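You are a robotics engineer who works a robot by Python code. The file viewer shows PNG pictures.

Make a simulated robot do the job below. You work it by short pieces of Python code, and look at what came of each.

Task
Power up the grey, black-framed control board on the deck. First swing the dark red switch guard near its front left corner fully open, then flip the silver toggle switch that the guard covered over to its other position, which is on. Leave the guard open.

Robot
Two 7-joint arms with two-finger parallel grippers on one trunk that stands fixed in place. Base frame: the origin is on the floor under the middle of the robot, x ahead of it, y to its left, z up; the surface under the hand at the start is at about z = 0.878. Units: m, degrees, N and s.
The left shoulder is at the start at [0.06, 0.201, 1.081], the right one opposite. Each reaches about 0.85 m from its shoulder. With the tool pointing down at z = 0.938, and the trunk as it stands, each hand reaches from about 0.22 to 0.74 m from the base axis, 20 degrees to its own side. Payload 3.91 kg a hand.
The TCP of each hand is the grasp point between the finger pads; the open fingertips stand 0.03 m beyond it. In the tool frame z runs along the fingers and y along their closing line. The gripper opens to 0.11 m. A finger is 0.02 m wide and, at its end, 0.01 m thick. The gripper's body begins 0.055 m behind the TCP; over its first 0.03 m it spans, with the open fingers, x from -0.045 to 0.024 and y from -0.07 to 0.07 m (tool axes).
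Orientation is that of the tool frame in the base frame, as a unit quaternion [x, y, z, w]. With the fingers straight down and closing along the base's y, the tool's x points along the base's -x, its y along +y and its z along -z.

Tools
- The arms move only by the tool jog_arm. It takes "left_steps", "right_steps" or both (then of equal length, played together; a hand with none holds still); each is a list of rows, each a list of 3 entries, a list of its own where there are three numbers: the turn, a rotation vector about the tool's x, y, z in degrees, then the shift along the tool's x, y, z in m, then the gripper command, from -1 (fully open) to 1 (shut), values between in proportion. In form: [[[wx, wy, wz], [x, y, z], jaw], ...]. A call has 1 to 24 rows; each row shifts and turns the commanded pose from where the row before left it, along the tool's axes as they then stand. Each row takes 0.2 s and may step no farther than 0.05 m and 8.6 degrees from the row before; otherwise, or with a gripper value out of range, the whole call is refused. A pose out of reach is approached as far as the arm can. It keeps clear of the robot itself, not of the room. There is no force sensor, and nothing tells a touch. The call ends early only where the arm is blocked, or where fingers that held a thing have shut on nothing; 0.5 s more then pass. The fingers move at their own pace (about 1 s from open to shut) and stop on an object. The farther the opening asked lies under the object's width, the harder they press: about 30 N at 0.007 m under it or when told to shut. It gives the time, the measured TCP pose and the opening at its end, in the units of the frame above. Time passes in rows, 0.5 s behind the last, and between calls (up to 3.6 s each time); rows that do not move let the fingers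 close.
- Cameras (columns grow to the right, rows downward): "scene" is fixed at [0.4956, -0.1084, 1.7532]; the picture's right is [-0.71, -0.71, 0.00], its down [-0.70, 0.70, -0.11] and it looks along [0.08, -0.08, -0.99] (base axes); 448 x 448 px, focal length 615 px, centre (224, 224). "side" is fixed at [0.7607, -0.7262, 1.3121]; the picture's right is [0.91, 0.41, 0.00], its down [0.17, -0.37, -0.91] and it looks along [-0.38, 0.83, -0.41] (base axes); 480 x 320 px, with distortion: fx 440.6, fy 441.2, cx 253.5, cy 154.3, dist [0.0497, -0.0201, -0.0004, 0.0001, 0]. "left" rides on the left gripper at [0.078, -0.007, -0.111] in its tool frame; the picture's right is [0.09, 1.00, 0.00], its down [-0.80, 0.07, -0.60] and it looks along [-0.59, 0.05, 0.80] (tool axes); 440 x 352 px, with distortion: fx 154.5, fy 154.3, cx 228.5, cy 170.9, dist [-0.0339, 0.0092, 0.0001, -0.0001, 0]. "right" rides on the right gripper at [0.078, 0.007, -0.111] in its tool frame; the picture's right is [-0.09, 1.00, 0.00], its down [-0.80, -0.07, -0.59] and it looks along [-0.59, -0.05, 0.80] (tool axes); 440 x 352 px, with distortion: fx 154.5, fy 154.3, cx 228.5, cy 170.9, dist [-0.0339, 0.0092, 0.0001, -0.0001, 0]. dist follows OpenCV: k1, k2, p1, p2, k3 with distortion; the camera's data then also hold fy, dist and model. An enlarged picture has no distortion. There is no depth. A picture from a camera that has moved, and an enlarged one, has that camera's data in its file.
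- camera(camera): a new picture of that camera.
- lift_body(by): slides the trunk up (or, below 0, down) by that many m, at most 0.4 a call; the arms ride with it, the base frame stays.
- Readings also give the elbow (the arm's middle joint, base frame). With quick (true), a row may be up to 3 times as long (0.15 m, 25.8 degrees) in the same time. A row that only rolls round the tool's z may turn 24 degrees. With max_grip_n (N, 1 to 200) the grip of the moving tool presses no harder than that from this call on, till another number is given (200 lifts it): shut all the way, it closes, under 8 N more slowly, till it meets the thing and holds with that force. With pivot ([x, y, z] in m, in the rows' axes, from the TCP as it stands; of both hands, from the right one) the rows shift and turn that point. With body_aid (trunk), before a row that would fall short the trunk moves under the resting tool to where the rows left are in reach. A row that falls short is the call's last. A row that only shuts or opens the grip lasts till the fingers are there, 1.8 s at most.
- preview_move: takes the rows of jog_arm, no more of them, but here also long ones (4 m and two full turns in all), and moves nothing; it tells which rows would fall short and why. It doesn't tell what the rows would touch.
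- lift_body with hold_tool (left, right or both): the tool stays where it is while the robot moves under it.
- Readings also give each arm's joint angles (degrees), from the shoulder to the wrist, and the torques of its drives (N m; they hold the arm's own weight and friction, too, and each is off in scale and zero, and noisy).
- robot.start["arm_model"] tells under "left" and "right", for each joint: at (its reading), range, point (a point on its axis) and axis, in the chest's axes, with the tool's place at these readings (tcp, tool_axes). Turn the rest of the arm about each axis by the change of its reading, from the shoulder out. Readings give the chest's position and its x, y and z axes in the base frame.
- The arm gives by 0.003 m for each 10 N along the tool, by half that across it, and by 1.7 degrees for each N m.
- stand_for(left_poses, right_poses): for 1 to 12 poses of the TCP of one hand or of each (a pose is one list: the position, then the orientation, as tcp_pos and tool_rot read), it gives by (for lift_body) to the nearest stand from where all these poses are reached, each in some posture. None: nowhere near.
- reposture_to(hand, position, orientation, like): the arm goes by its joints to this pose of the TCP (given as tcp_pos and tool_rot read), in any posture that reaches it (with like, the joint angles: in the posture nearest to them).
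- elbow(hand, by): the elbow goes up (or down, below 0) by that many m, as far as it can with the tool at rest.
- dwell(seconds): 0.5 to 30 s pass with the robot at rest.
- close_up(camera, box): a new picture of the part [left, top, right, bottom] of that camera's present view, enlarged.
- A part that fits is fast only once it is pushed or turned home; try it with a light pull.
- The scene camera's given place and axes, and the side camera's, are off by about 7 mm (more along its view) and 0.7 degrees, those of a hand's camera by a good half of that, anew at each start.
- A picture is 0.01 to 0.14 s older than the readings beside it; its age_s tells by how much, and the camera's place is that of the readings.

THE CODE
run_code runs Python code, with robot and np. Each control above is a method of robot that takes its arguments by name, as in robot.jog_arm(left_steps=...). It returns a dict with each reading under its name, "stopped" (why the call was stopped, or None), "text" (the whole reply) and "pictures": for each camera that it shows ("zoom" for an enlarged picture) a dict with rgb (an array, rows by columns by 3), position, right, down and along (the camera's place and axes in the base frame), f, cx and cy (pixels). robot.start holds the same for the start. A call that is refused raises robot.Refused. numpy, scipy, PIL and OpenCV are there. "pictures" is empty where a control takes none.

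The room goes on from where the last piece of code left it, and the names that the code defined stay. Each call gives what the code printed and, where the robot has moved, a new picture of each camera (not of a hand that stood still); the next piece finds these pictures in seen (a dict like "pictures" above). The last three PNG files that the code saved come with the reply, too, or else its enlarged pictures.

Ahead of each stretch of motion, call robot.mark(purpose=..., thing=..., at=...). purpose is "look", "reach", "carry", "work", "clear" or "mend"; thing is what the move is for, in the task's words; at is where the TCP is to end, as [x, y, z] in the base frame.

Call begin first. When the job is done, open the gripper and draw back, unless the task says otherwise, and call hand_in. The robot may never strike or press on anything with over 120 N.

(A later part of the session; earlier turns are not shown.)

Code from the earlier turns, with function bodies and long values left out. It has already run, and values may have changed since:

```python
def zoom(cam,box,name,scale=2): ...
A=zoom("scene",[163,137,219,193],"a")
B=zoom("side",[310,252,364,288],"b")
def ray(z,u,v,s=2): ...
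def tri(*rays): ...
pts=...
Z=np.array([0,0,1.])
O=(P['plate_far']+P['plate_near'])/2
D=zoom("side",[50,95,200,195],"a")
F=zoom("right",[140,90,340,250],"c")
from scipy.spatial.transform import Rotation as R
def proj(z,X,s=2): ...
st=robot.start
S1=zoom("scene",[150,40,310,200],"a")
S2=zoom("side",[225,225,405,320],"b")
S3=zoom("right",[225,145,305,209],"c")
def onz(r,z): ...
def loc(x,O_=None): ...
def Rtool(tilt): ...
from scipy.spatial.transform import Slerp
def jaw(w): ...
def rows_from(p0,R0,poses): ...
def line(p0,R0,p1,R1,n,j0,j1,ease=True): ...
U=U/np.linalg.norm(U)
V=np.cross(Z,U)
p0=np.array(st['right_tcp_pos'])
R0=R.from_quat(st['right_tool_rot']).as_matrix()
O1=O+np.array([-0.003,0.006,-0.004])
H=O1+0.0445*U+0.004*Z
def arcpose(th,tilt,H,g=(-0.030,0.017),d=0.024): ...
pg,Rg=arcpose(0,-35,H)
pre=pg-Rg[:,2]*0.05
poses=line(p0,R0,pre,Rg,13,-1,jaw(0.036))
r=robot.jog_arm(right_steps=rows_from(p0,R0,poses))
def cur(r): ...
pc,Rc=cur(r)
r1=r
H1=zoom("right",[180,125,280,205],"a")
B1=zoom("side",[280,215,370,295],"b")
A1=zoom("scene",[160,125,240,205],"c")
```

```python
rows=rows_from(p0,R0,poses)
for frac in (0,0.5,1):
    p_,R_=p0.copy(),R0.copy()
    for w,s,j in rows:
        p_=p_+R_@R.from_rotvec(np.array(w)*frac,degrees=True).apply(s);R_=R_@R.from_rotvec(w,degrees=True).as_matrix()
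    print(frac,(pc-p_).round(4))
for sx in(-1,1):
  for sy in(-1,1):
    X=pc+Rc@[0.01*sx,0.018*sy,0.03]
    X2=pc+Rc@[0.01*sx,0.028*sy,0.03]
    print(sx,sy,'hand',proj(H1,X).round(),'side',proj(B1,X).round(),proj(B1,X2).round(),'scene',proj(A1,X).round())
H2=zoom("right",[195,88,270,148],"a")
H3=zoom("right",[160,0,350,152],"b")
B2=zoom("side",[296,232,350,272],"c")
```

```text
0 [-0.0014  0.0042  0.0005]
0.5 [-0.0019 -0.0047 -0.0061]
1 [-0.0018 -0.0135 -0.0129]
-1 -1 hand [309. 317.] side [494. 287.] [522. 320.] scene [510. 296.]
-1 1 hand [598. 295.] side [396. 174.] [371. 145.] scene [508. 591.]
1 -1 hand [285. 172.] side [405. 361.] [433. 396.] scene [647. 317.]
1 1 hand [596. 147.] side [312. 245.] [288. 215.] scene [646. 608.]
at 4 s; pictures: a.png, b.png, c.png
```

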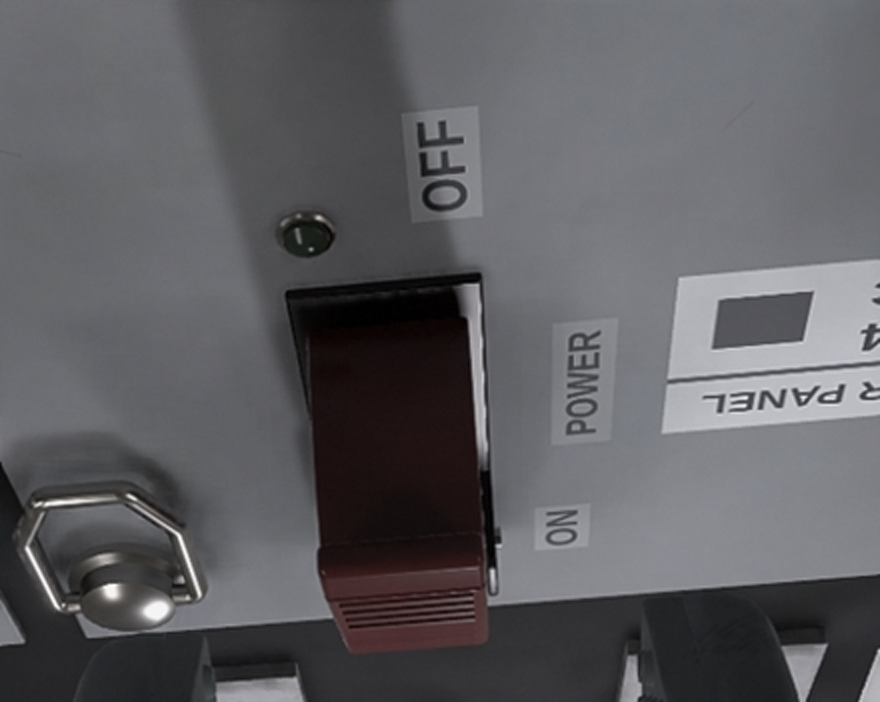

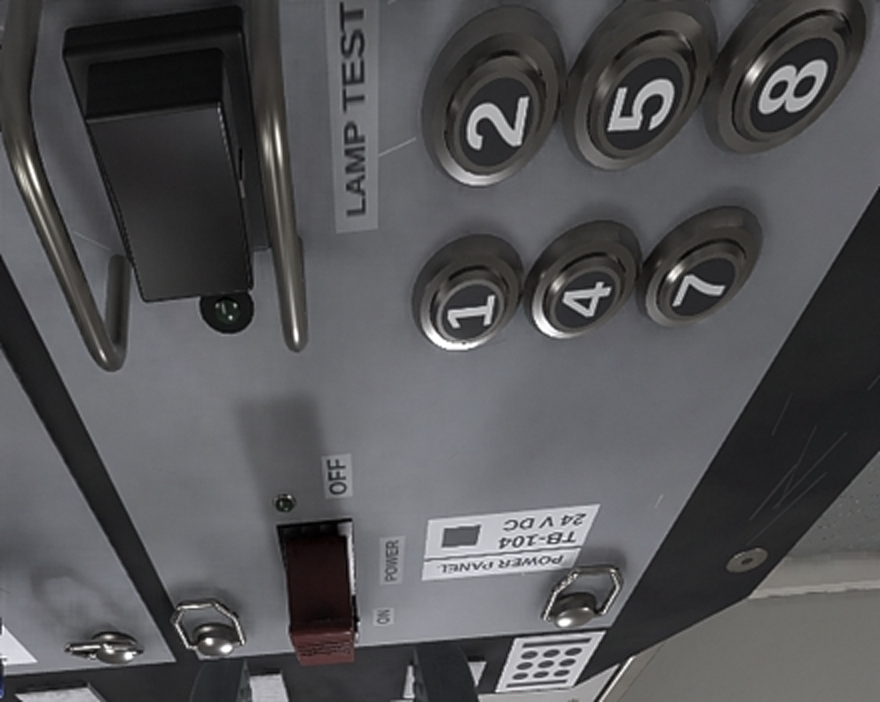

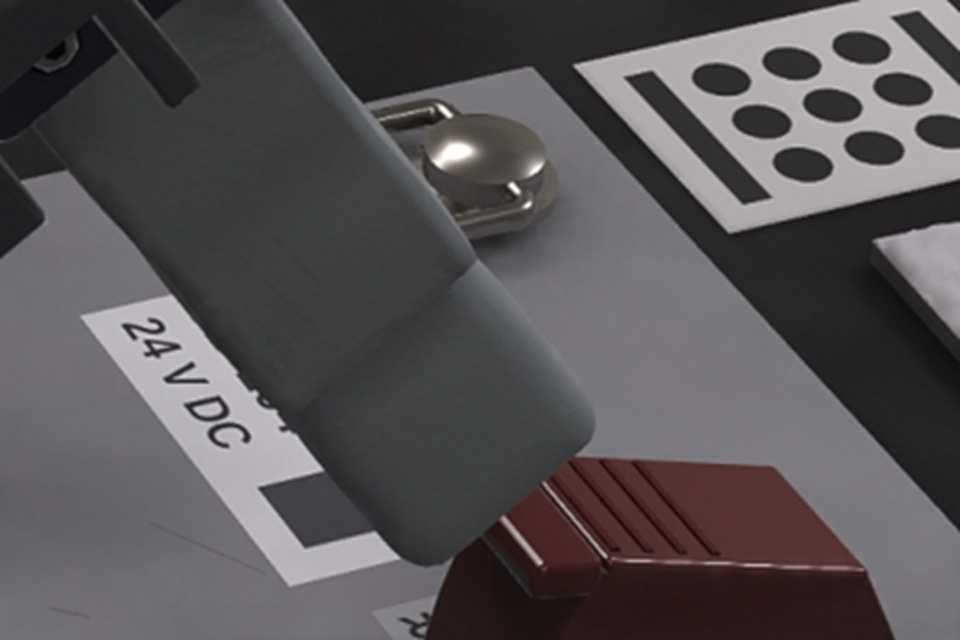

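```python
from scipy.optimize import least_squares
# views: (picture, camera name, tool pose or None)
obs=[]  # (picture, cam, toolpose, point name, uv)
T0=(p0,R0);T1=(pc,Rc)
for k,(a,b) in pts.items():
    if k=='brk': continue
    obs+= [(A,'scene',None,k,a),(B,'side',None,k,b)]
obs+=[(H2,'hand',T1,k,uv) for k,uv in {'plate_far':(287,296),'plate_near':(482,279),'led':(306,238),'label_corner':(679,277),'sq':(712,349),'lip_far':(321,578),'lip_near':(484,564),'back_far':(348,654),'back_near':(489,642),'off1':(412,223),'lab2':(662,434)}.items()]
obs+=[(A,'scene',None,'off1',(781,491)),(A,'scene',None,'lab2',(348,788))]
obs+=[(S3,'hand',T0,k,uv) for k,uv in {'led':(486,449),'plate_far':(499,470),'plate_near':(558,430),'label_corner':(630,388),'lab2':(693,439),'lampL':(180,253),'off1':(513,424)}.items() if k!='off1']
obs+=[(S1,'scene',None,'lampL',(754,654)),(S2,'side',None,'lampL',(130,557)),(S1,'scene',None,'lampR',(549,658)),(H3,'hand',T1,'lampR',(227,313))]
obs+=[(B1,'side',None,'off1',(379,533)),(H3,'hand',T1,'screw',(747,561)),(S2,'side',None,'screw',(409,152)),(H3,'hand',T1,'lab3',(600,504)),(B2,'side',None,'lab3',(80,316))]
fobs=[(A1,'scene',None,T1,0.036,(-1,-1,0),(505,214),1),(A1,'scene',None,T1,0.036,(1,-1,0),(640,237),1.5),(A1,'scene',None,T1,0.036,(-1,1,0),(500,524),1),
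(H1,'hand',T1,T1,0.036,(1,-1,0),(285,152),1),(H1,'hand',T1,T1,0.036,(1,1,0),(617,126),1),
(F,'hand',T0,T0,0.11,(1,-1,0),(162,243),1),(F,'hand',T0,T0,0.11,(1,1,0),(645,206),1),(F,'hand',T0,T0,0.11,(-1,-1,0),(181,312),1.5),(F,'hand',T0,T0,0.11,(-1,1,0),(637,280),1.5),
(D,'side',None,T0,0.11,(-1,1,0),(724,354),1.5),(D,'side',None,T0,0.11,(1,1,0),(650,341),1.5),
(B1,'side',None,T1,0.036,(-1,-1,1),(524,352),3),(B1,'side',None,T1,0.036,(1,-1,1),(435,426),3)]
def adj(z,cam,T,x):
    i={'scene':0,'side':6,'hand':12}[cam];dt=x[i:i+3];dr=x[i+3:i+6]
    M=np.column_stack([z['right'],z['down'],z['along']])
    M2=M@R.from_rotvec(dr).as_matrix()
    q=dict(z);q['position']=z['position']+M@dt;q['right'],q['down'],q['along']=M2.T
    return q
def solve():
    names=sorted({o[3] for o in obs})
    def res(x):
        out=[];X=dict(zip(names,x[21:].reshape(-1,3)))
        for z,c,T,k,uv in obs: out+=list((proj(adj(z,c,T,x),X[k])-uv)/3)
        for z,c,T,Tf,w,(sx,sy,o),uv,sg in fobs:
            Xf=Tf[0]+Tf[1]@[sx*(0.01+x[18]),sy*(w/2+(0.01 if o else x[19])),0.03+x[20]]
            out+=list((proj(adj(z,c,T,x),Xf)-uv)/3/sg)
        s=np.array([.004,.004,.007,.008,.008,.008]*2+[.0025,.0025,.004,.005,.005,.005]+[.0005,.001,.0005])
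        out+=list(x[:21]/s)
        fl=[X[k][2] for k in('label_corner','sq','off1','lab2','lab3')];out+=list((np.array(fl)-np.mean(fl))/0.0002)
        out.append((X['lampL'][2]-X['led'][2])/0.0006)
        return np.array(out)
    x0=np.r_[np.zeros(21),np.concatenate([tri(*[ray(o[0],*o[4]) for o in obs if o[3]==k])[0] for k in names])]
    s=least_squares(res,x0,x_scale=0.001,loss='soft_l1')
    return s,dict(zip(names,s.x[21:].reshape(-1,3)))
s,X=solve();xc=s.x
print(s.x[:21].round(4),np.sqrt(np.mean(s.fun**2)));print(s.fun.round(1))
O2=(X['plate_far']+X['plate_near'])/2;print(O2,loc(O2,O1))
for k in X: print(k,X[k].round(4),loc(X[k],O2))
def onv(r,v,O_):
    p,d=r;return p+d*(v-(p-O_)@V)/(d@V)
Bq=adj(B,'side',None,xc)
for k,uv,v in [('pin',(698,454),-0.0105),('bottom front',(262,567),-0.008),('lip under',(296,312),-0.008),('plate end',(730,476),-0.01)]:
    print(k,loc(onv(ray(Bq,*uv),v,O2),O2))
print('pin scene',loc(onv(ray(adj(A,'scene',None,xc),197,557),0.0105,O2),O2))
S1q=adj(S1,'scene',None,xc);d=onz(ray(S1q,52,519),O2[2])-onz(ray(S1q,895,520),O2[2]);print(np.degrees(np.arctan2(d[1],d[0])),np.degrees(np.arctan2(U[1],U[0])))
print('tcp',loc(pc,O2))
```

```text
[-0.0012  0.0035  0.0051 -0.0055  0.0028 -0.0058 -0.0024 -0.0009  0.0061
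  0.0022  0.0018 -0.0086 -0.0014  0.0012  0.0031 -0.0018  0.0019 -0.0034
  0.      0.0008 -0.0001] 1.3730957648321198
[ -0.4   0.   -0.5   0.2  -0.2   0.1  -0.1  -0.2   0.1   0.1  -0.1   0.4
  -0.4  -0.7  -0.2  -0.4  -1.1  -0.7  -0.7  -0.6   0.9   0.    0.7   0.3
   0.1   0.8  -0.    0.1  -0.2  -0.1  -0.2   0.   -0.2  -0.1  -0.2   0.
   0.2   0.1   0.1   0.1  -0.   -0.4   1.    0.1   0.    0.1  -0.5  -0.
   0.2   0.3  -0.    0.5   1.6 -15.4   0.2  -0.8  -0.2  -1.1   1.2   0.4
  -1.    0.5   0.3   0.4  -0.3   0.3   0.7  -0.    0.2   0.    0.2   0.5
  -0.2   0.6  -0.1  -0.6  -0.1  -0.5   0.8  -0.3  -0.2   0.2   0.2   0.4
   0.3  -0.1  -0.   -0.2   0.1  -0.    1.    0.2  -0.1  -0.2   0.   -0.2
  -0.2  -0.1  -0.   -0.1  -0.3   0.4   0.6   0.3   0.2   0.7   0.3   0.9
   0.1   0.9  -3.2  -1.2  -1.   -1.9  -1.   -0.   -1.5  -0.3   0.3   0.6
  -0.3   0.    0.6  -0.6   0.3  -0.4  -0.3   0.9   0.7  -0.7   0.4  -0.7
  -0.6  -0.2   0.9   0.3   0.2  -1.1  -0.6   0.5   0.8  -0.4   0.4  -0.7
   0.    0.8  -0.1  -0.1   0.5  -0.2  -0.1  -0.   -0.1]
[ 0.63361899 -0.21192354  0.88051382] [-0.001   0.0016  0.0035]
back_far [ 0.6678 -0.1891  0.9005] [ 0.0404 -0.008   0.02  ]
back_near [ 0.6565 -0.1774  0.9003] [0.0405 0.0083 0.0198]
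front_far [ 0.6485 -0.2086  0.909 ] [ 0.0129 -0.0081  0.0284]
front_near [ 0.637  -0.197   0.9087] [0.0129 0.0082 0.0282]
lab2 [ 0.6334 -0.1688  0.8801] [ 0.0303  0.0307 -0.0004]
lab3 [ 0.5822 -0.1563  0.8801] [ 0.0029  0.0757 -0.0004]
label_corner [ 0.6142 -0.188   0.8801] [ 0.0032  0.0306 -0.0004]
lampL [ 0.5629 -0.3002  0.8806] [-1.124e-01 -1.260e-02  1.000e-04]
lampR [ 0.5995 -0.2623  0.8811] [-0.0597 -0.0116  0.0006]
led [ 0.6328 -0.2227  0.8806] [-0.0082 -0.007   0.0001]
lip_far [ 0.6435 -0.2136  0.9102] [ 0.0058 -0.0082  0.0297]
lip_near [ 0.632 -0.202  0.91 ] [0.0059 0.0082 0.0295]
off1 [ 0.6253 -0.2152  0.8801] [-0.0082  0.0036 -0.0004]
plate_far [ 0.6408 -0.2189  0.8804] [ 0.0001 -0.01   -0.0001]
plate_near [ 0.6265 -0.2049  0.8806] [-0.0001  0.01    0.0001]
screw [ 0.5669 -0.0938  0.8789] [ 0.0362  0.1307 -0.0016]
sq [ 0.6142 -0.182   0.8802] [ 0.0074  0.035  -0.0003]
pin [ 0.044  -0.0105  0.0034]
bottom front [ 0.0049 -0.008   0.0009]
lip under [ 0.0059 -0.008   0.0263]
plate end [ 0.0478 -0.01   -0.0003]
pin scene [0.0438 0.0105 0.0026]
45.197824865965636 44.90276499871332
tcp [-0.025   0.0024  0.0786]
at 4 s; pictures: none, as the robot has not moved
```

```python
obs=[o if not(o[0] is H2 and o[3]=='sq') else (H2,'hand',T1,'sq',(719,300)) for o in obs]
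s,X=solve();xc=s.x
O2=(X['plate_far']+X['plate_near'])/2;print(O2)
a=np.radians(45.2);U=np.array([np.cos(a),np.sin(a),0]);V=np.cross(Z,U)
H=O2+0.044*U+0.003*Z
pg,Rg=arcpose(0,-35,H)
robot.mark(purpose="reach",thing="dark red switch guard",at=[float(x) for x in pg])
r=robot.jog_arm(right_steps=rows_from(pc,Rc,line(pc,Rc,pg,Rg,5,jaw(0.036),jaw(0.032))))
print(r['text'])
pc,Rc=cur(r);print(loc(pc,pg),R.from_matrix(Rg.T@Rc).as_rotvec(degrees=True))
T2=(pc,Rc)
H4=zoom("right",[195,125,270,185],"a")
B3=zoom("side",[295,240,367,300],"b")
A3=zoom("scene",[160,130,230,200],"c")
```

```text
[ 0.63358132 -0.21191131  0.8805825 ]
t: 5.0
left_tcp_pos: [0.3752, 0.0456, 1.1655]
left_tool_rot: [0.001, 1.0, 0.001, -0.001]
left_grip_width: 0.1099
left_joint angles: [-42.3, 17.5, -5.3, 91.7, -14.4, 83.5, 40.3]
left_joint torques: [-2.75, -7.11, 1.51, -6.39, 0.02, 0.04, 0.03]
left_elbow: [0.1356, 0.2475, 1.4089]
right_tcp_pos: [0.6366, -0.2143, 0.92]
right_tool_rot: [-0.368, 0.879, 0.115, 0.28]
right_grip_width: 0.0331
right_joint angles: [24.6, 49.7, 24.0, 79.7, -14.2, 30.8, -51.3]
right_joint torques: [-5.24, -24.31, 2.85, -4.34, 0.18, -0.52, 0.01]
right_elbow: [0.2948, -0.3761, 1.2512]
right joints allow a turn about the tool's z of: [270.0, -150.0]
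trunk travel left (down, up): [-0.525, 0.065]
chest position: [0.0013, -0.0008, 1.0807]
chest axes: [[1.0, 0.0, -0.0021], [0.0, 1.0, 0.0006], [0.0021, -0.0006, 1.0]]
[ 0.0002 -0.0038 -0.0002] [ 0.08963189 -0.24457283 -0.26208693]
at 5 s; pictures: scene, right, side, a.png, b.png, c.png
```

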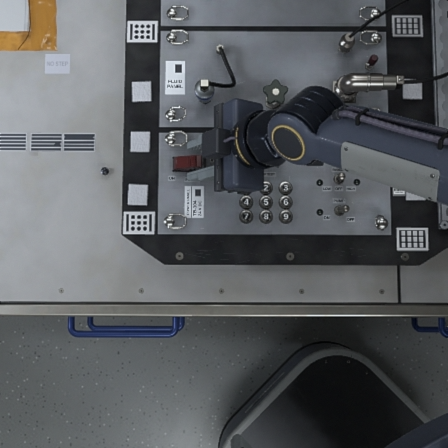

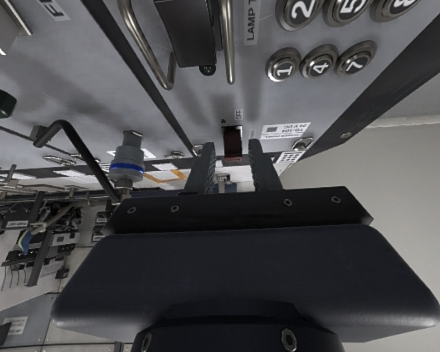

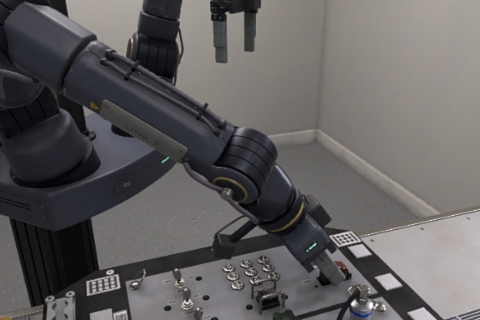

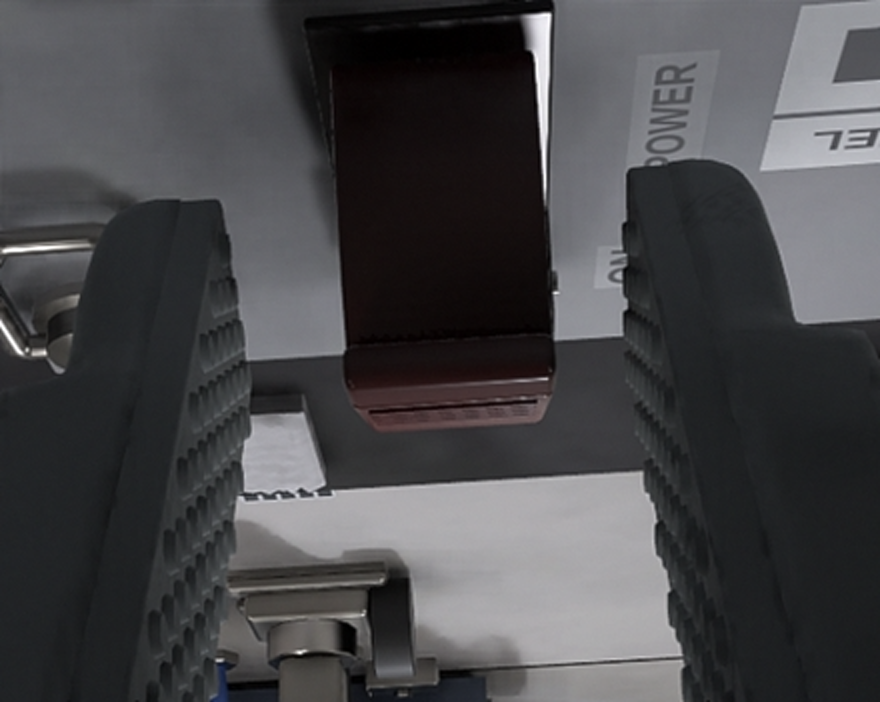

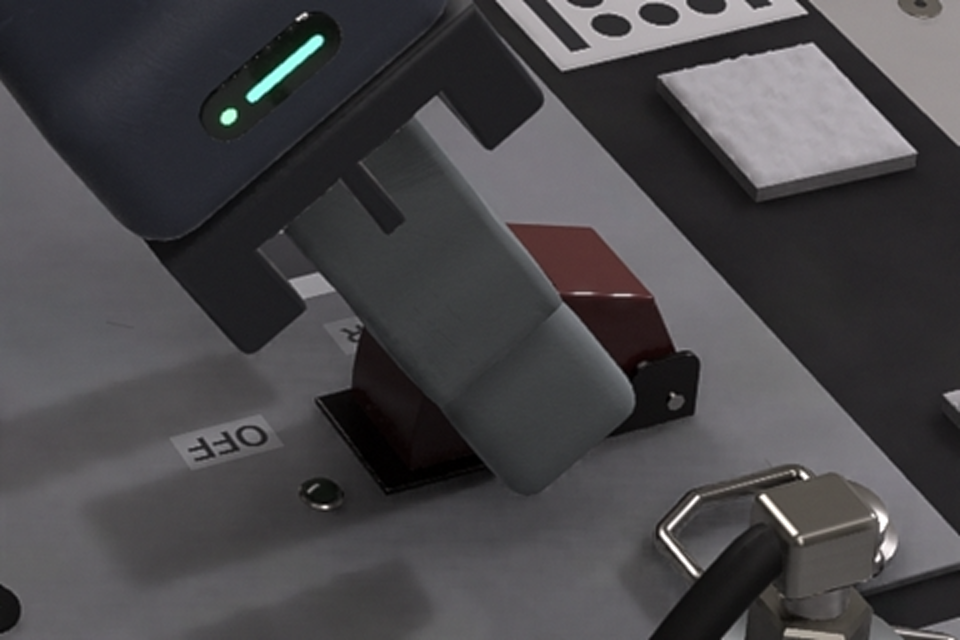

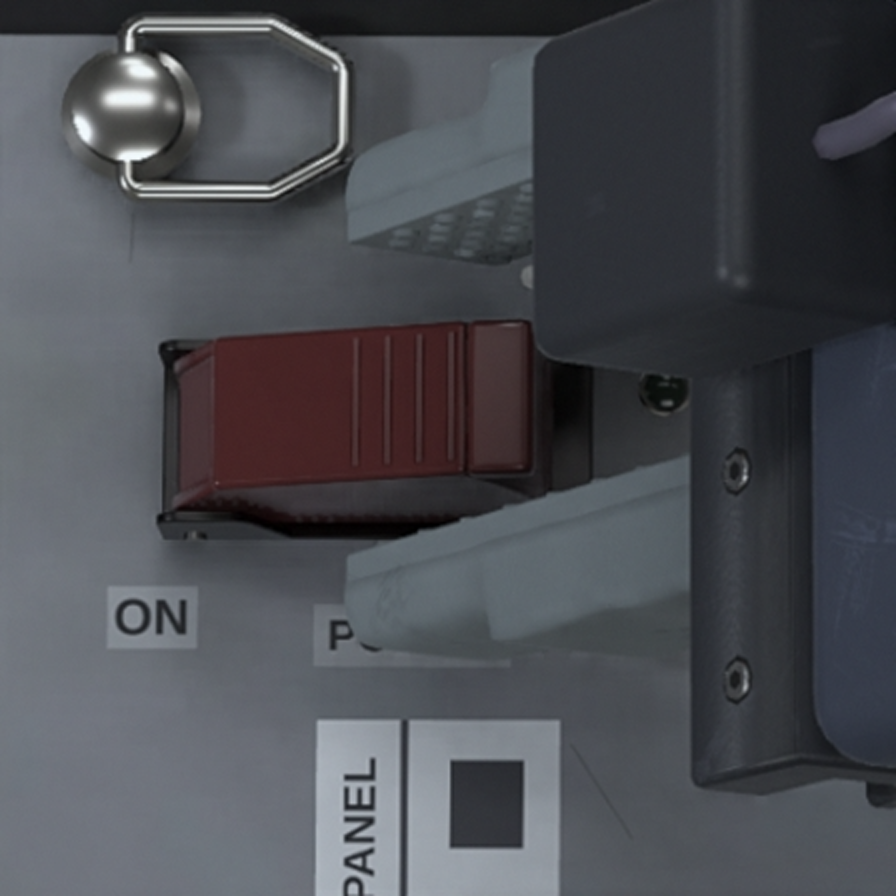

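```python
def fit_tcp(T,w,fo):
    def res(d):
        out=[]
        for z,c,(sx,sy,o),uv,sg in fo:
            Xf=T[0]+d+T[1]@[sx*(0.01+xc[18]),sy*(w/2+(0.01 if o else xc[19])),0.03+xc[20]]
            out+=list((proj(adj(z,c,None,xc),Xf)-uv)/sg)
        return out
    s=least_squares(res,np.zeros(3),x_scale=0.001);return T[0]+s.x,s.fun
pf,e=fit_tcp(T2,0.0331,[(A3,'scene',(-1,-1,0),(350,241),1),(A3,'scene',(-1,1,0),(348,554),1),(A3,'scene',(1,-1,0),(503,265),2),(B3,'side',(-1,-1,1),(638,412),2),(B3,'side',(1,-1,1),(526,502),2)])
print('fixed cams: tcp - plan',loc(pf,pg),e.round(1))
Hq=adj(H4,'hand',None,xc)
def res(d): return np.concatenate([proj(Hq,X[k]-d)-uv for k,uv in {'plate_far':(306,26),'plate_near':(552,6),'lip_far':(347,390),'lip_near':(554,373),'lab2':(761,172),'back_far':(376,432),'back_near':(543,420)}.items()])
s=least_squares(res,np.zeros(3),x_scale=0.001);print('hand cam: tcp - plan',loc(pc+s.x,pg),s.fun.round(1))
print(H4['position'],pc+Rc@[0.078,0.007,-0.111]);print(H1['position'],T1[0]+T1[1]@[0.078,0.007,-0.111])
def fk(r,side='right'):
    m=robot.start['arm_model'][side];dq=np.array(r[side+'_joint angles'])-m['at']
    p=np.array(m['tcp']);M=np.array(m['tool_axes']).T
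    for i in range(6,-1,-1):
        Q=R.from_rotvec(np.array(m['axis'][i])*dq[i],degrees=True).as_matrix();c=np.array(m['point'][i]);p=c+Q@(p-c);M=Q@M
    Cx=np.array(r['chest axes']).T;return np.array(r['chest position'])+Cx@p
for q in (st,r1,r): print(fk(q).round(4),q['right_tcp_pos'])
```

```text
fixed cams: tcp - plan [ 0.0003 -0.0016 -0.0002] [-0.2  0.3  0.5  0.2  0.  -0.5  1.5 -2.4 -0.5  2.3]
hand cam: tcp - plan [-0.0012 -0.0033  0.0008] [ 0.  -1.8  1.2  0.9  1.  -1.4  1.3  0.  -1.3  0.2 -0.5  1.3 -2.7  1.2]
[ 0.5423 -0.3003  0.9649] [ 0.54172831 -0.30016406  0.96561497]
[ 0.5194 -0.3155  1.0056] [ 0.51892257 -0.3127668   1.00572443]
[ 0.4028 -0.3167  1.0975] [0.404, -0.3179, 1.0969]
[ 0.6116 -0.2279  0.9594] [0.6142, -0.2279, 0.9591]
[ 0.6337 -0.2135  0.9218] [0.6366, -0.2143, 0.92]
at 5 s; pictures: none, as the robot has not moved
```

```python
def toolpose(z):
    Mc=np.column_stack([z['right'],z['down'],z['along']]);z0=robot.start['pictures']['right']
    M0=np.column_stack([z0['right'],z0['down'],z0['along']])
    Rt=R.from_matrix(Mc@M0.T@R0).as_matrix()
    return z['position']-Rt@[0.0777,0.0068,-0.111],Rt
T1n=toolpose(H1);T2n=toolpose(H4);print(T1n[0],T2n[0])
fobs=[(z,c,T,(T1n if Tf is T1 else Tf),w,a_,uv,sg) for z,c,T,Tf,w,a_,uv,sg in fobs]
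fobs+=[(z,c,None,T2n,0.0331,a_,uv,sg) for z,c,a_,uv,sg in [(A3,'scene',(-1,-1,0),(350,241),1),(A3,'scene',(-1,1,0),(348,554),1),(A3,'scene',(1,-1,0),(503,265),2),(B3,'side',(-1,-1,1),(638,412),3),(B3,'side',(1,-1,1),(526,502),3),(H4,'hand',(1,-1,0),(219,200),1),(H4,'hand',(1,1,0),(627,168),1)]]
obs+=[(H4,'hand',T2n,k,uv) for k,uv in {'plate_far':(306,26),'plate_near':(552,6),'lip_far':(347,390),'lip_near':(554,373),'lab2':(761,172),'back_far':(376,432),'back_near':(543,420)}.items()]
s,X=solve();xc=s.x;print(xc[:21].round(4),np.sqrt(np.mean(s.fun**2)),np.abs(s.fun).max())
O3=(X['plate_far']+X['plate_near'])/2;print(O3,loc(O3,O2))
for k in ('lip_far','lip_near','back_far','back_near'): print(k,loc(X[k],O3))
print('tcp',loc(T2n[0],O3),loc(pc,O3))
# commanded pose by dead reckoning
cp,cR=pre.copy(),Rg.copy()
Uo=np.array([0.7083,0.7059,0]);Uo/=np.linalg.norm(Uo);Vo=np.cross(Z,Uo)
cR=R.from_rotvec(Vo*np.radians(-35)).as_matrix()@np.column_stack([-Uo,Vo,-Z])
for w,sh,j in rows_from(*T1,line(*T1,pg,Rg,5,0,0)):
    cp=cp+cR@sh;cR=cR@R.from_rotvec(w,degrees=True).as_matrix()
print('cmd',loc(cp,O3),R.from_matrix(Rg.T@cR).as_rotvec(degrees=True),R.from_matrix(Rg.T@T2n[1]).as_rotvec(degrees=True))
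```

```text
[ 0.61445931 -0.23077449  0.95880423] [ 0.63685392 -0.21430648  0.91941152]
[ 0.0031  0.0031 -0.0027 -0.0044 -0.0012 -0.0045 -0.002  -0.0015  0.0022
  0.0002  0.0019 -0.0056 -0.0028  0.0006  0.001  -0.005  -0.0019 -0.0071
 -0.0001  0.0009  0.    ] 0.631578296788875 3.405507618640513
[ 0.63486865 -0.21399525  0.87977173] [-0.0006 -0.0024 -0.0008]
lip_far [ 0.0058 -0.0082  0.0299]
lip_near [0.006  0.0083 0.0295]
back_far [ 0.0406 -0.0083  0.02  ]
back_near [0.0409 0.0083 0.0197]
tcp [ 0.0012 -0.0016  0.0396] [ 0.001  -0.0014  0.0402]
cmd [-0.001  -0.0016  0.0401] [ 0.05042087 -0.18798797 -0.17838969] [ 0.11883806 -0.37451507 -0.38960385]
at 5 s; pictures: none, as the robot has not moved
```

```python
H=O3+0.044*U+0.003*Z
pa=T2n[0].copy()
pb=pa+0.0015*V
q=pb+Rg[:,2]*0.024-H;g=(q@U,q@Z);print(g)
r=robot.jog_arm(right_steps=rows_from(pa,Rg,[(pb,Rg,1),(pb,Rg,1)]),max_grip_n=6)
print(r['t'],r['right_grip_width'],loc(cur(r)[0],O3),r['stopped'])
def tiltof(th): return -35+25*th/110
if 0.012<r['right_grip_width']<0.018:
    n=15;ths=[95*(3*t*t-2*t**3) for t in np.arange(1,n+1)/n]
    poses=[(*arcpose(th,tiltof(th),H,g),1) for th in ths]
    robot.mark(purpose="work",thing="dark red switch guard",at=[float(x) for x in poses[-1][0]])
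    r=robot.jog_arm(right_steps=rows_from(*arcpose(0,-35,H,g),poses))
    cp,cR=poses[-1][:2]
    print(r['text']);print(loc(cur(r)[0],cp))
H5=zoom("right",[185,105,285,185],"a")
B5=zoom("side",[300,235,384,300],"b")
A5=zoom("scene",[145,125,225,205],"c")
```

```text
(np.float64(-0.029056122603553718), np.float64(0.01698014612724963))
5.9 0.024 [-0.001   0.0008  0.0394] None
at 6 s; pictures: scene, right, side, a.png, b.png, c.png
```

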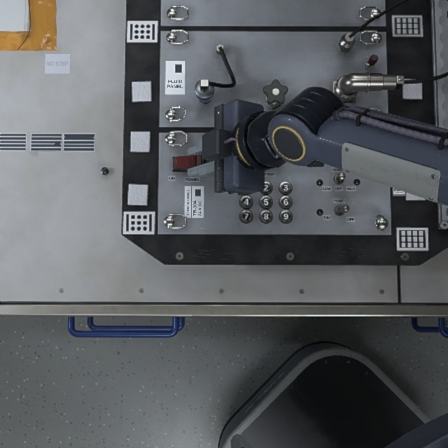

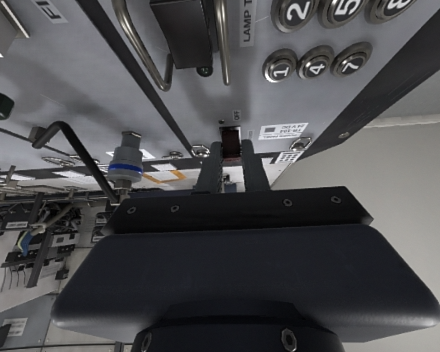

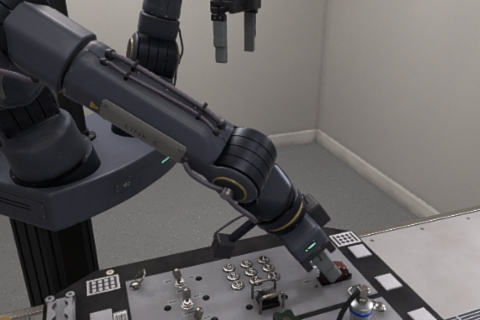

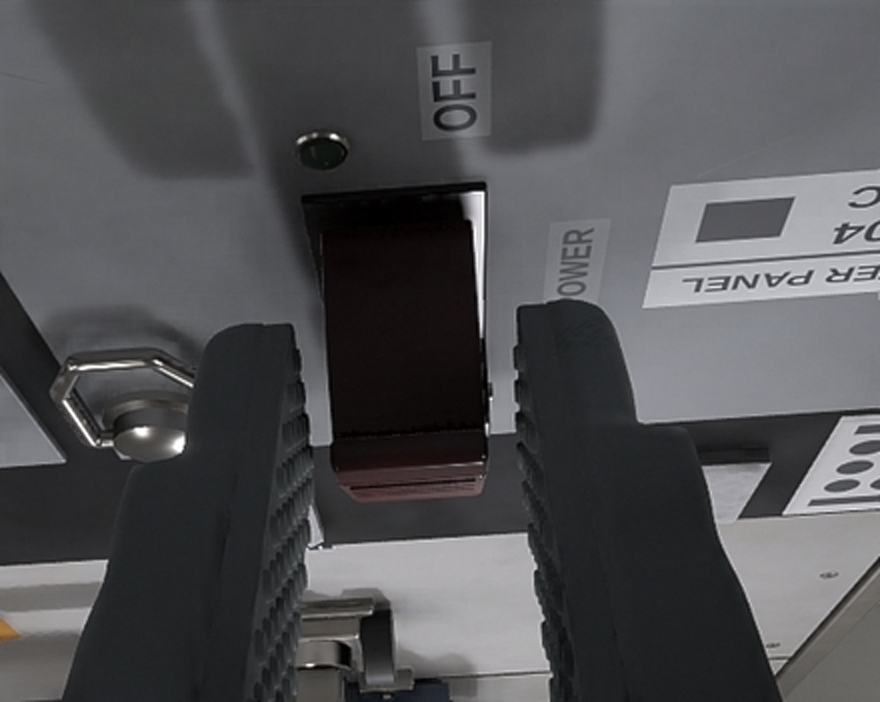

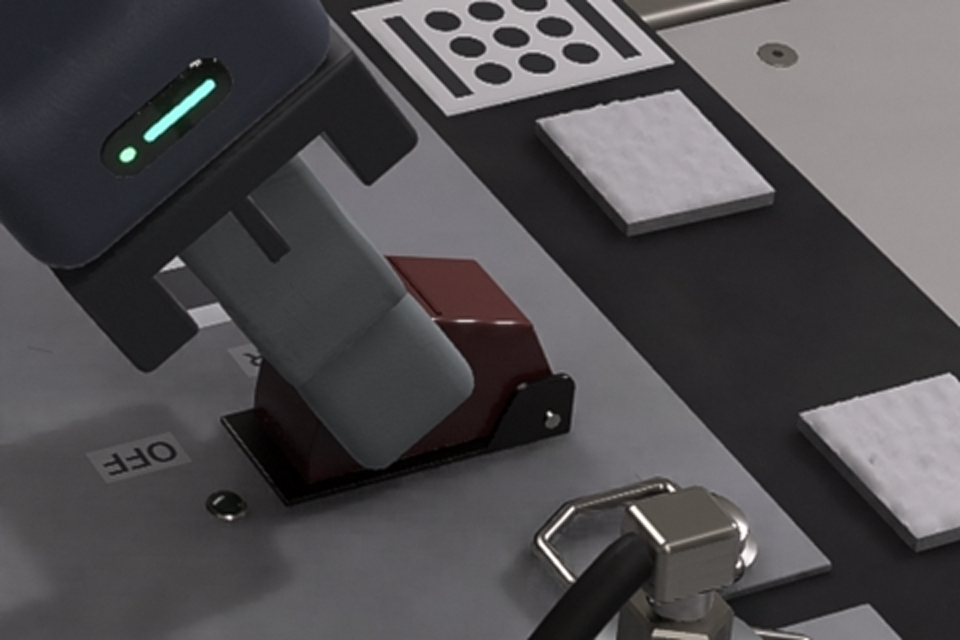

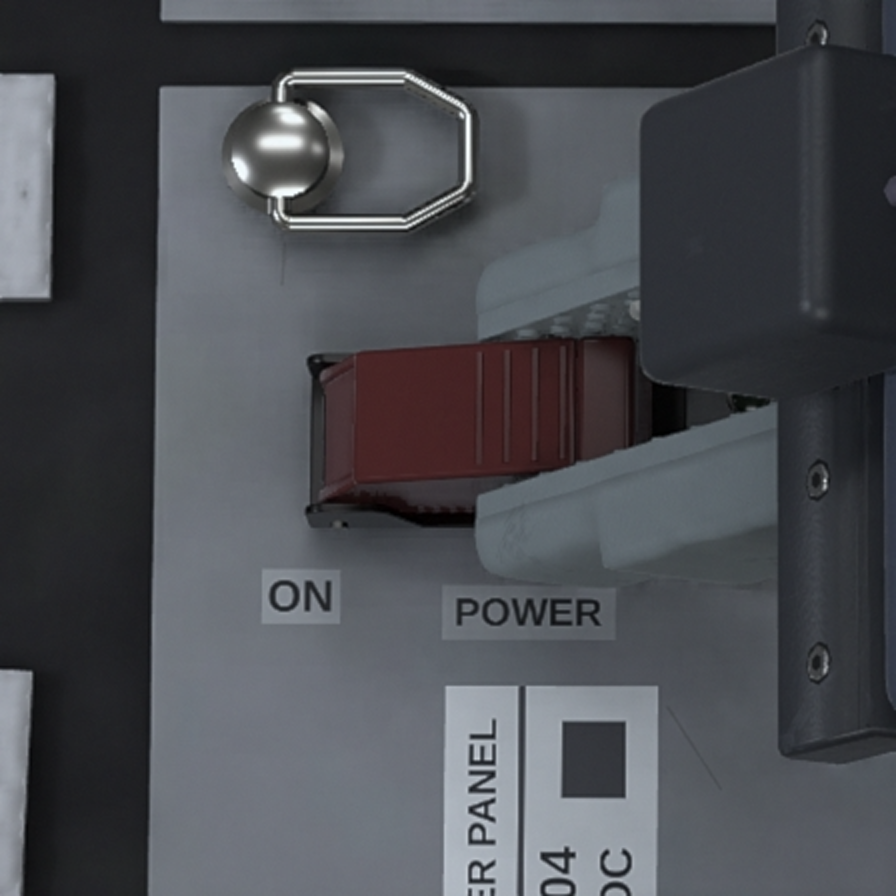

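```python
pb=O3-0.0008*U+0.0398*Z
q=pb+Rg[:,2]*0.024-H;g=(q@U,q@Z);print(g)
r=robot.jog_arm(right_steps=[[[0,0,0],[0,0,0],1]])
print(r['t'],r['right_grip_width'],loc(cur(r)[0],O3),r['stopped'])
if 0.012<r['right_grip_width']<0.018:
    n=15;ths=[95*(3*t*t-2*t**3) for t in np.arange(1,n+1)/n]
    poses=[(*arcpose(th,tiltof(th),H,g),1) for th in ths]
    robot.mark(purpose="work",thing="dark red switch guard",at=[float(x) for x in poses[-1][0]])
    r=robot.jog_arm(right_steps=rows_from(*arcpose(0,-35,H,g),poses))
    cp,cR=poses[-1][:2]
    print(r['text']);print(loc(cur(r)[0],cp))
H5=zoom("right",[185,95,285,175],"a")
B5=zoom("side",[300,235,384,300],"b")
A5=zoom("scene",[145,125,225,205],"c")
```

```text
(np.float64(-0.03103416552757484), np.float64(0.01714035093706423))
6.7 0.0172 [-0.0011  0.0004  0.0394] None
t: 9.9
left_tcp_pos: [0.3729, 0.0469, 1.1652]
left_tool_rot: [0.0, 1.0, 0.0, -0.001]
left_grip_width: 0.1099
left_joint angles: [-42.4, 17.5, -5.3, 91.7, -14.4, 83.5, 40.4]
left_joint torques: [-2.91, -7.13, 1.62, -6.24, 0.04, -0.02, 0.02]
left_elbow: [0.1341, 0.2467, 1.4103]
right_tcp_pos: [0.6764, -0.1718, 0.9371]
right_tool_rot: [-0.383, 0.916, 0.045, 0.111]
right_grip_width: 0.0172
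right_joint angles: [2.7, 59.4, 10.0, 53.1, -22.0, 59.9, -35.6]
right_joint torques: [-5.33, -24.62, 1.41, -4.08, 0.12, 0.46, 0.01]
right_elbow: [0.3507, -0.2732, 1.2389]
right joints allow a turn about the tool's z of: [230.0, -150.0]
trunk travel left (down, up): [-0.525, 0.065]
chest position: [0.0024, 0.0005, 1.0808]
chest axes: [[1.0, 0.0002, -0.0025], [-0.0002, 1.0, 0.0001], [0.0025, -0.0001, 1.0]]
[0.001  0.0003 0.0016]
at 10 s; pictures: scene, right, side, a.png, b.png, c.png
```

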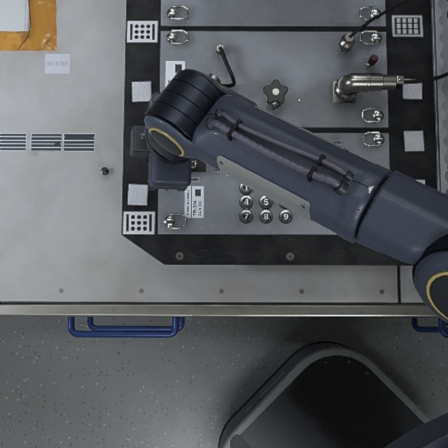

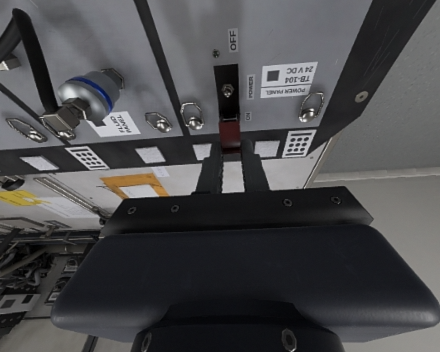

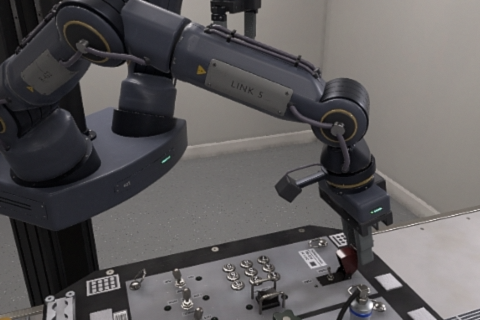

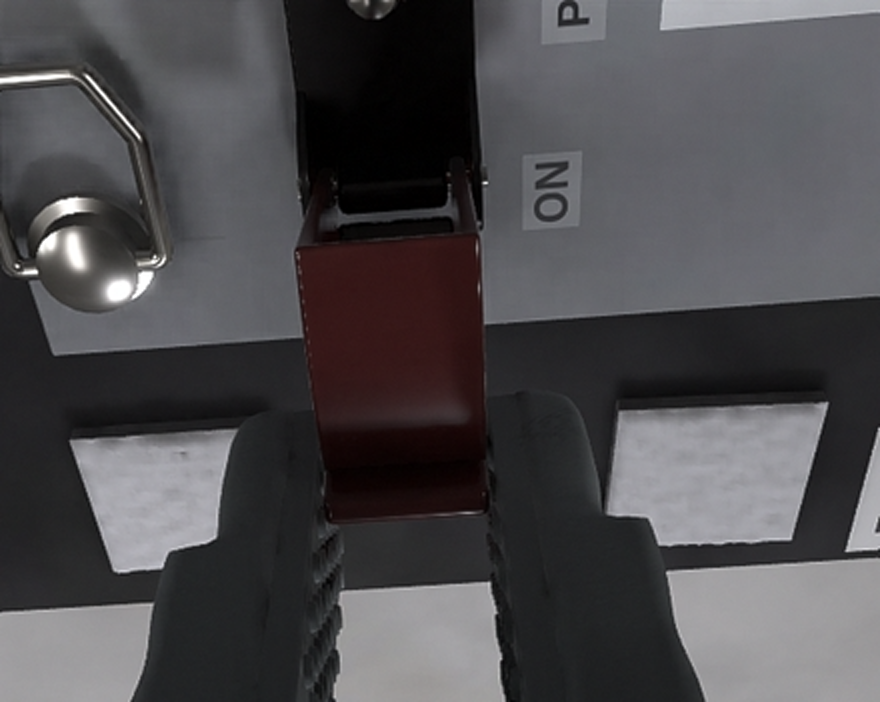

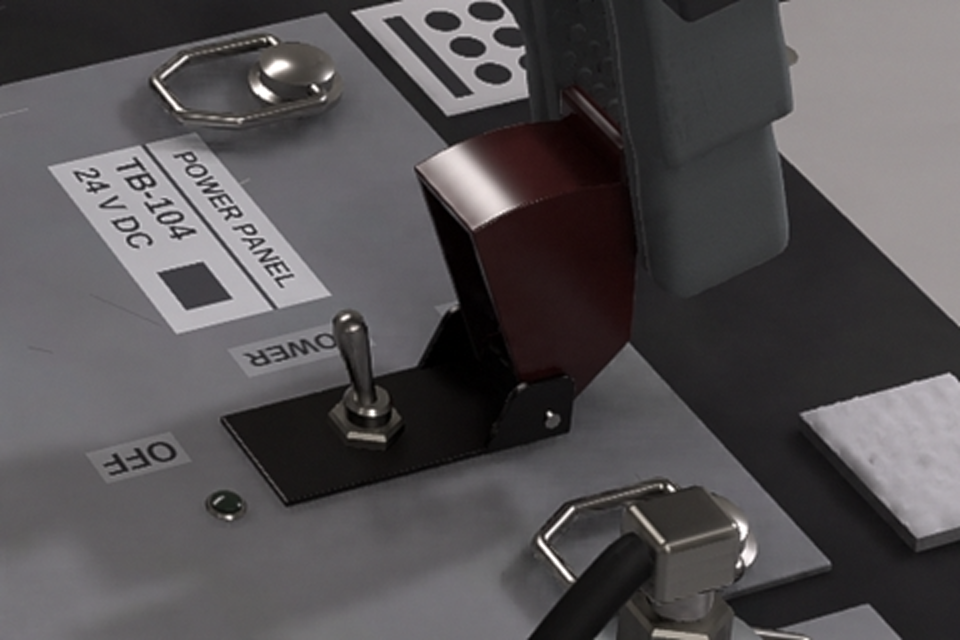

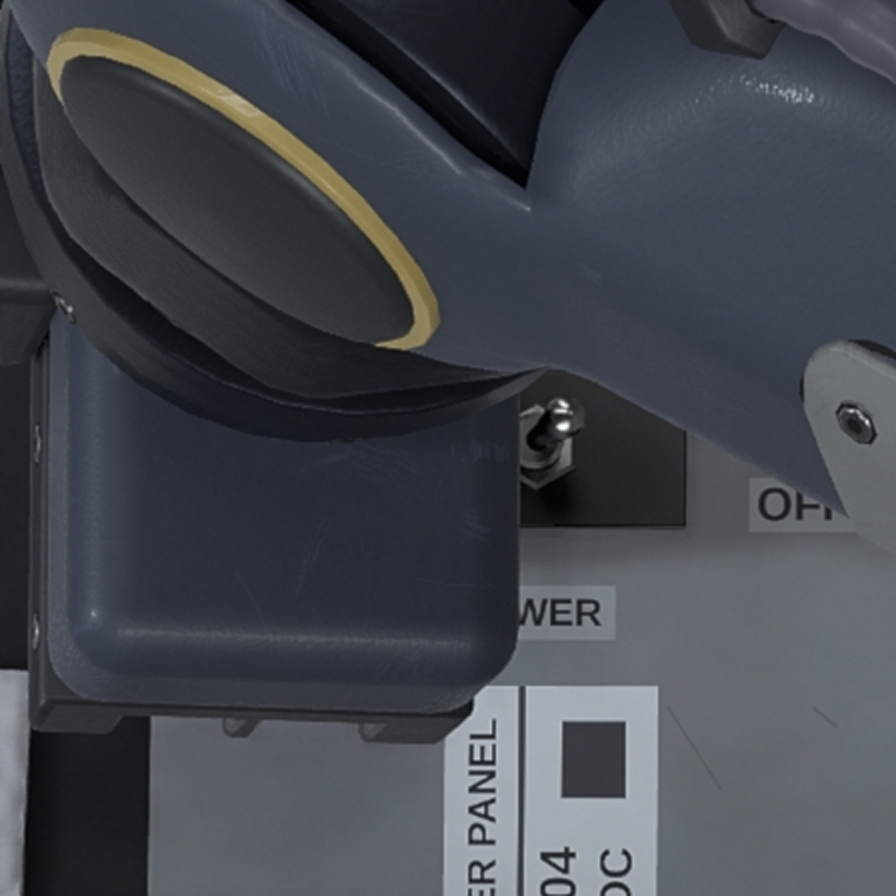

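```python
def ang(z,uv,v=-0.0082):
    x=onv(ray(adj(z,'side',None,xc),*uv),v,O3)-H
    return round(np.degrees(np.arctan2(x[2],-x@U)),1),round(np.hypot(x[2],x@U),4),loc(x+H,O3)
print('closed',ang(B,(262,567)),ang(B,(660,281)),'now',ang(B5,(472,231)),ang(B5,(630,341)),'pin',ang(B5,(552,419),-0.0105))
H6=zoom("right",[195,55,270,115],"a")
B6=zoom("side",[315,258,360,292],"b")
x,e=tri(ray(adj(B5,'side',None,xc),349,325),ray(adj(A5,'scene',None,xc),565,417));print('toggle tip',loc(x,O3),e)
print('bush',ang(B5,(367,398),0))
print('tcp',loc(toolpose(H6)[0],O3),loc(cp,O3))
```

```text
closed (np.float64(-2.7), np.float64(0.0393), array([ 0.0047, -0.0082,  0.0011])) (np.float64(77.6), np.float64(0.0175), array([ 0.0402, -0.0082,  0.0201])) now (np.float64(67.0), np.float64(0.0403), array([ 0.0282, -0.0082,  0.0401])) (np.float64(148.1), np.float64(0.0169), array([ 0.0583, -0.0082,  0.0119])) pin (np.float64(155.6), np.float64(0.0003), array([ 0.0443, -0.0105,  0.0031]))
toggle tip [0.0145 0.0002 0.0208] [np.float64(0.00012201775922298092), np.float64(0.00012201775922304849)]
bush (np.float64(7.5), np.float64(0.0257), array([0.0185, 0.    , 0.0063]))
tcp [ 0.0601 -0.0001  0.0581] [0.0582 0.     0.0558]
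at 10 s; pictures: a.png, b.png
```

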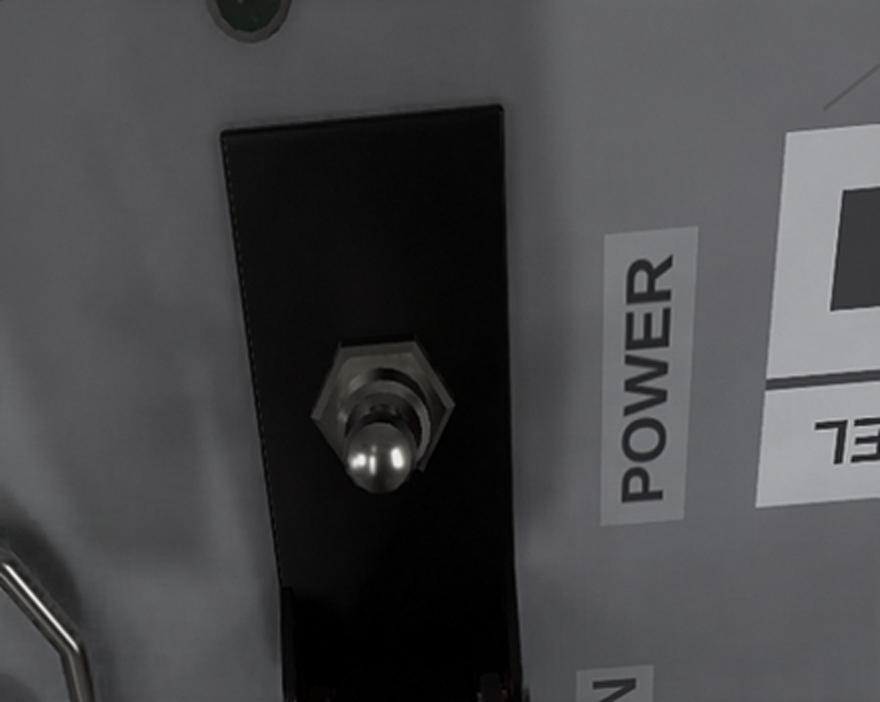

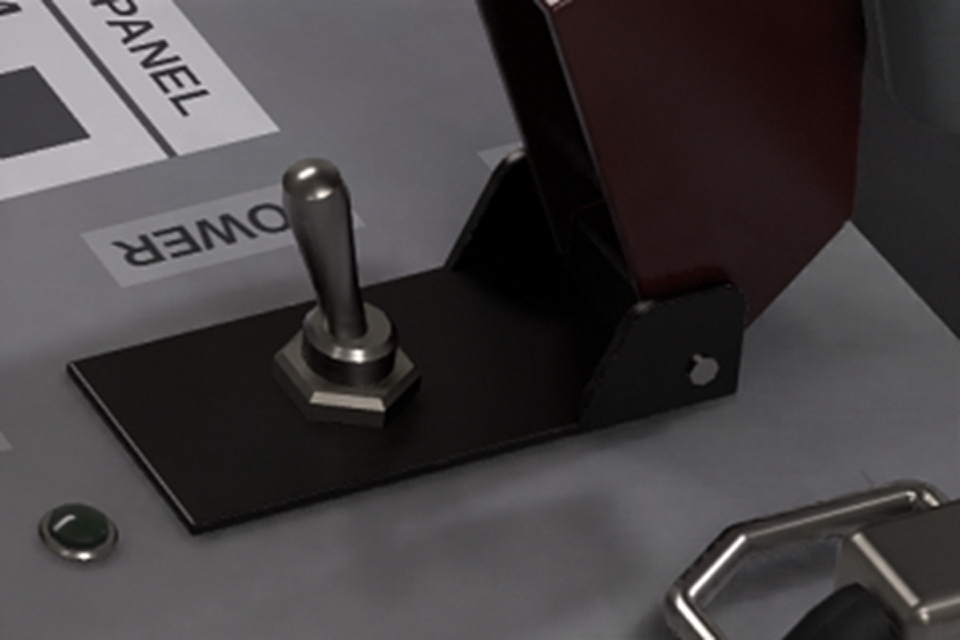

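```python
pa=(toolpose(H6)[0]+cur(r)[0])/2
c0=O3+0.0552*U+0.043*Z
def about(pa,Ra,c0,dth,dtilt):
    c=H+R.from_rotvec(V*dth,degrees=True).apply(c0-H);Q=R.from_rotvec(V*dtilt,degrees=True).as_matrix()
    return c+Q@(pa-c0),Q@Ra
print(robot.preview_move(right_steps=rows_from(pa,cR,[(*about(pa,cR,c0,a_,b_),1) for a_,b_ in[(12,8),(25,10),(40,10)]]))['text'])
n=5;ss=[(3*t*t-2*t**3) for t in np.arange(1,n+1)/n]
poses=[(*about(pa,cR,c0,14*s_,8*s_),1) for s_ in ss]
rows=rows_from(pa,cR,poses)
pv=robot.preview_move(right_steps=rows)['text'];print(pv)
if 'every row' in pv:
    robot.mark(purpose="work",thing="dark red switch guard",at=[float(x) for x in poses[-1][0]])
    r=robot.jog_arm(right_steps=rows,max_grip_n=8)
    cp=cp+poses[-1][0]-pa;cR=poses[-1][1]
    print(r['text']);print(loc(cur(r)[0],cp))
H7=zoom("right",[185,95,285,175],"a")
B7=zoom("side",[300,235,384,300],"b")
```

```text
every row is in reach
every row is in reach
t: 11.1
left_tcp_pos: [0.3726, 0.0467, 1.1653]
left_tool_rot: [0.001, 1.0, 0.001, -0.001]
left_grip_width: 0.1099
left_joint angles: [-42.4, 17.4, -5.3, 91.8, -14.4, 83.5, 40.4]
left_joint torques: [-2.69, -6.5, 1.38, -6.48, 0.04, -0.01, -0.02]
left_elbow: [0.1341, 0.2467, 1.4103]
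right_tcp_pos: [0.6837, -0.1636, 0.9314]
right_tool_rot: [-0.385, 0.921, 0.02, 0.047]
right_grip_width: 0.0172
right_joint angles: [-1.5, 66.2, 7.1, 41.0, -24.0, 71.3, -34.5]
right_joint torques: [-7.22, -24.25, 1.24, -4.41, 0.45, 0.48, -0.04]
right_elbow: [0.369, -0.2397, 1.212]
right joints allow a turn about the tool's z of: [220.0, -140.0]
trunk travel left (down, up): [-0.525, 0.065]
chest position: [0.0024, 0.0002, 1.0807]
chest axes: [[1.0, -0.0001, -0.0026], [0.0001, 1.0, 0.0003], [0.0026, -0.0003, 1.0]]
[0.0006 0.0009 0.0005]
at 11 s; pictures: scene, right, side, a.png, b.png
```

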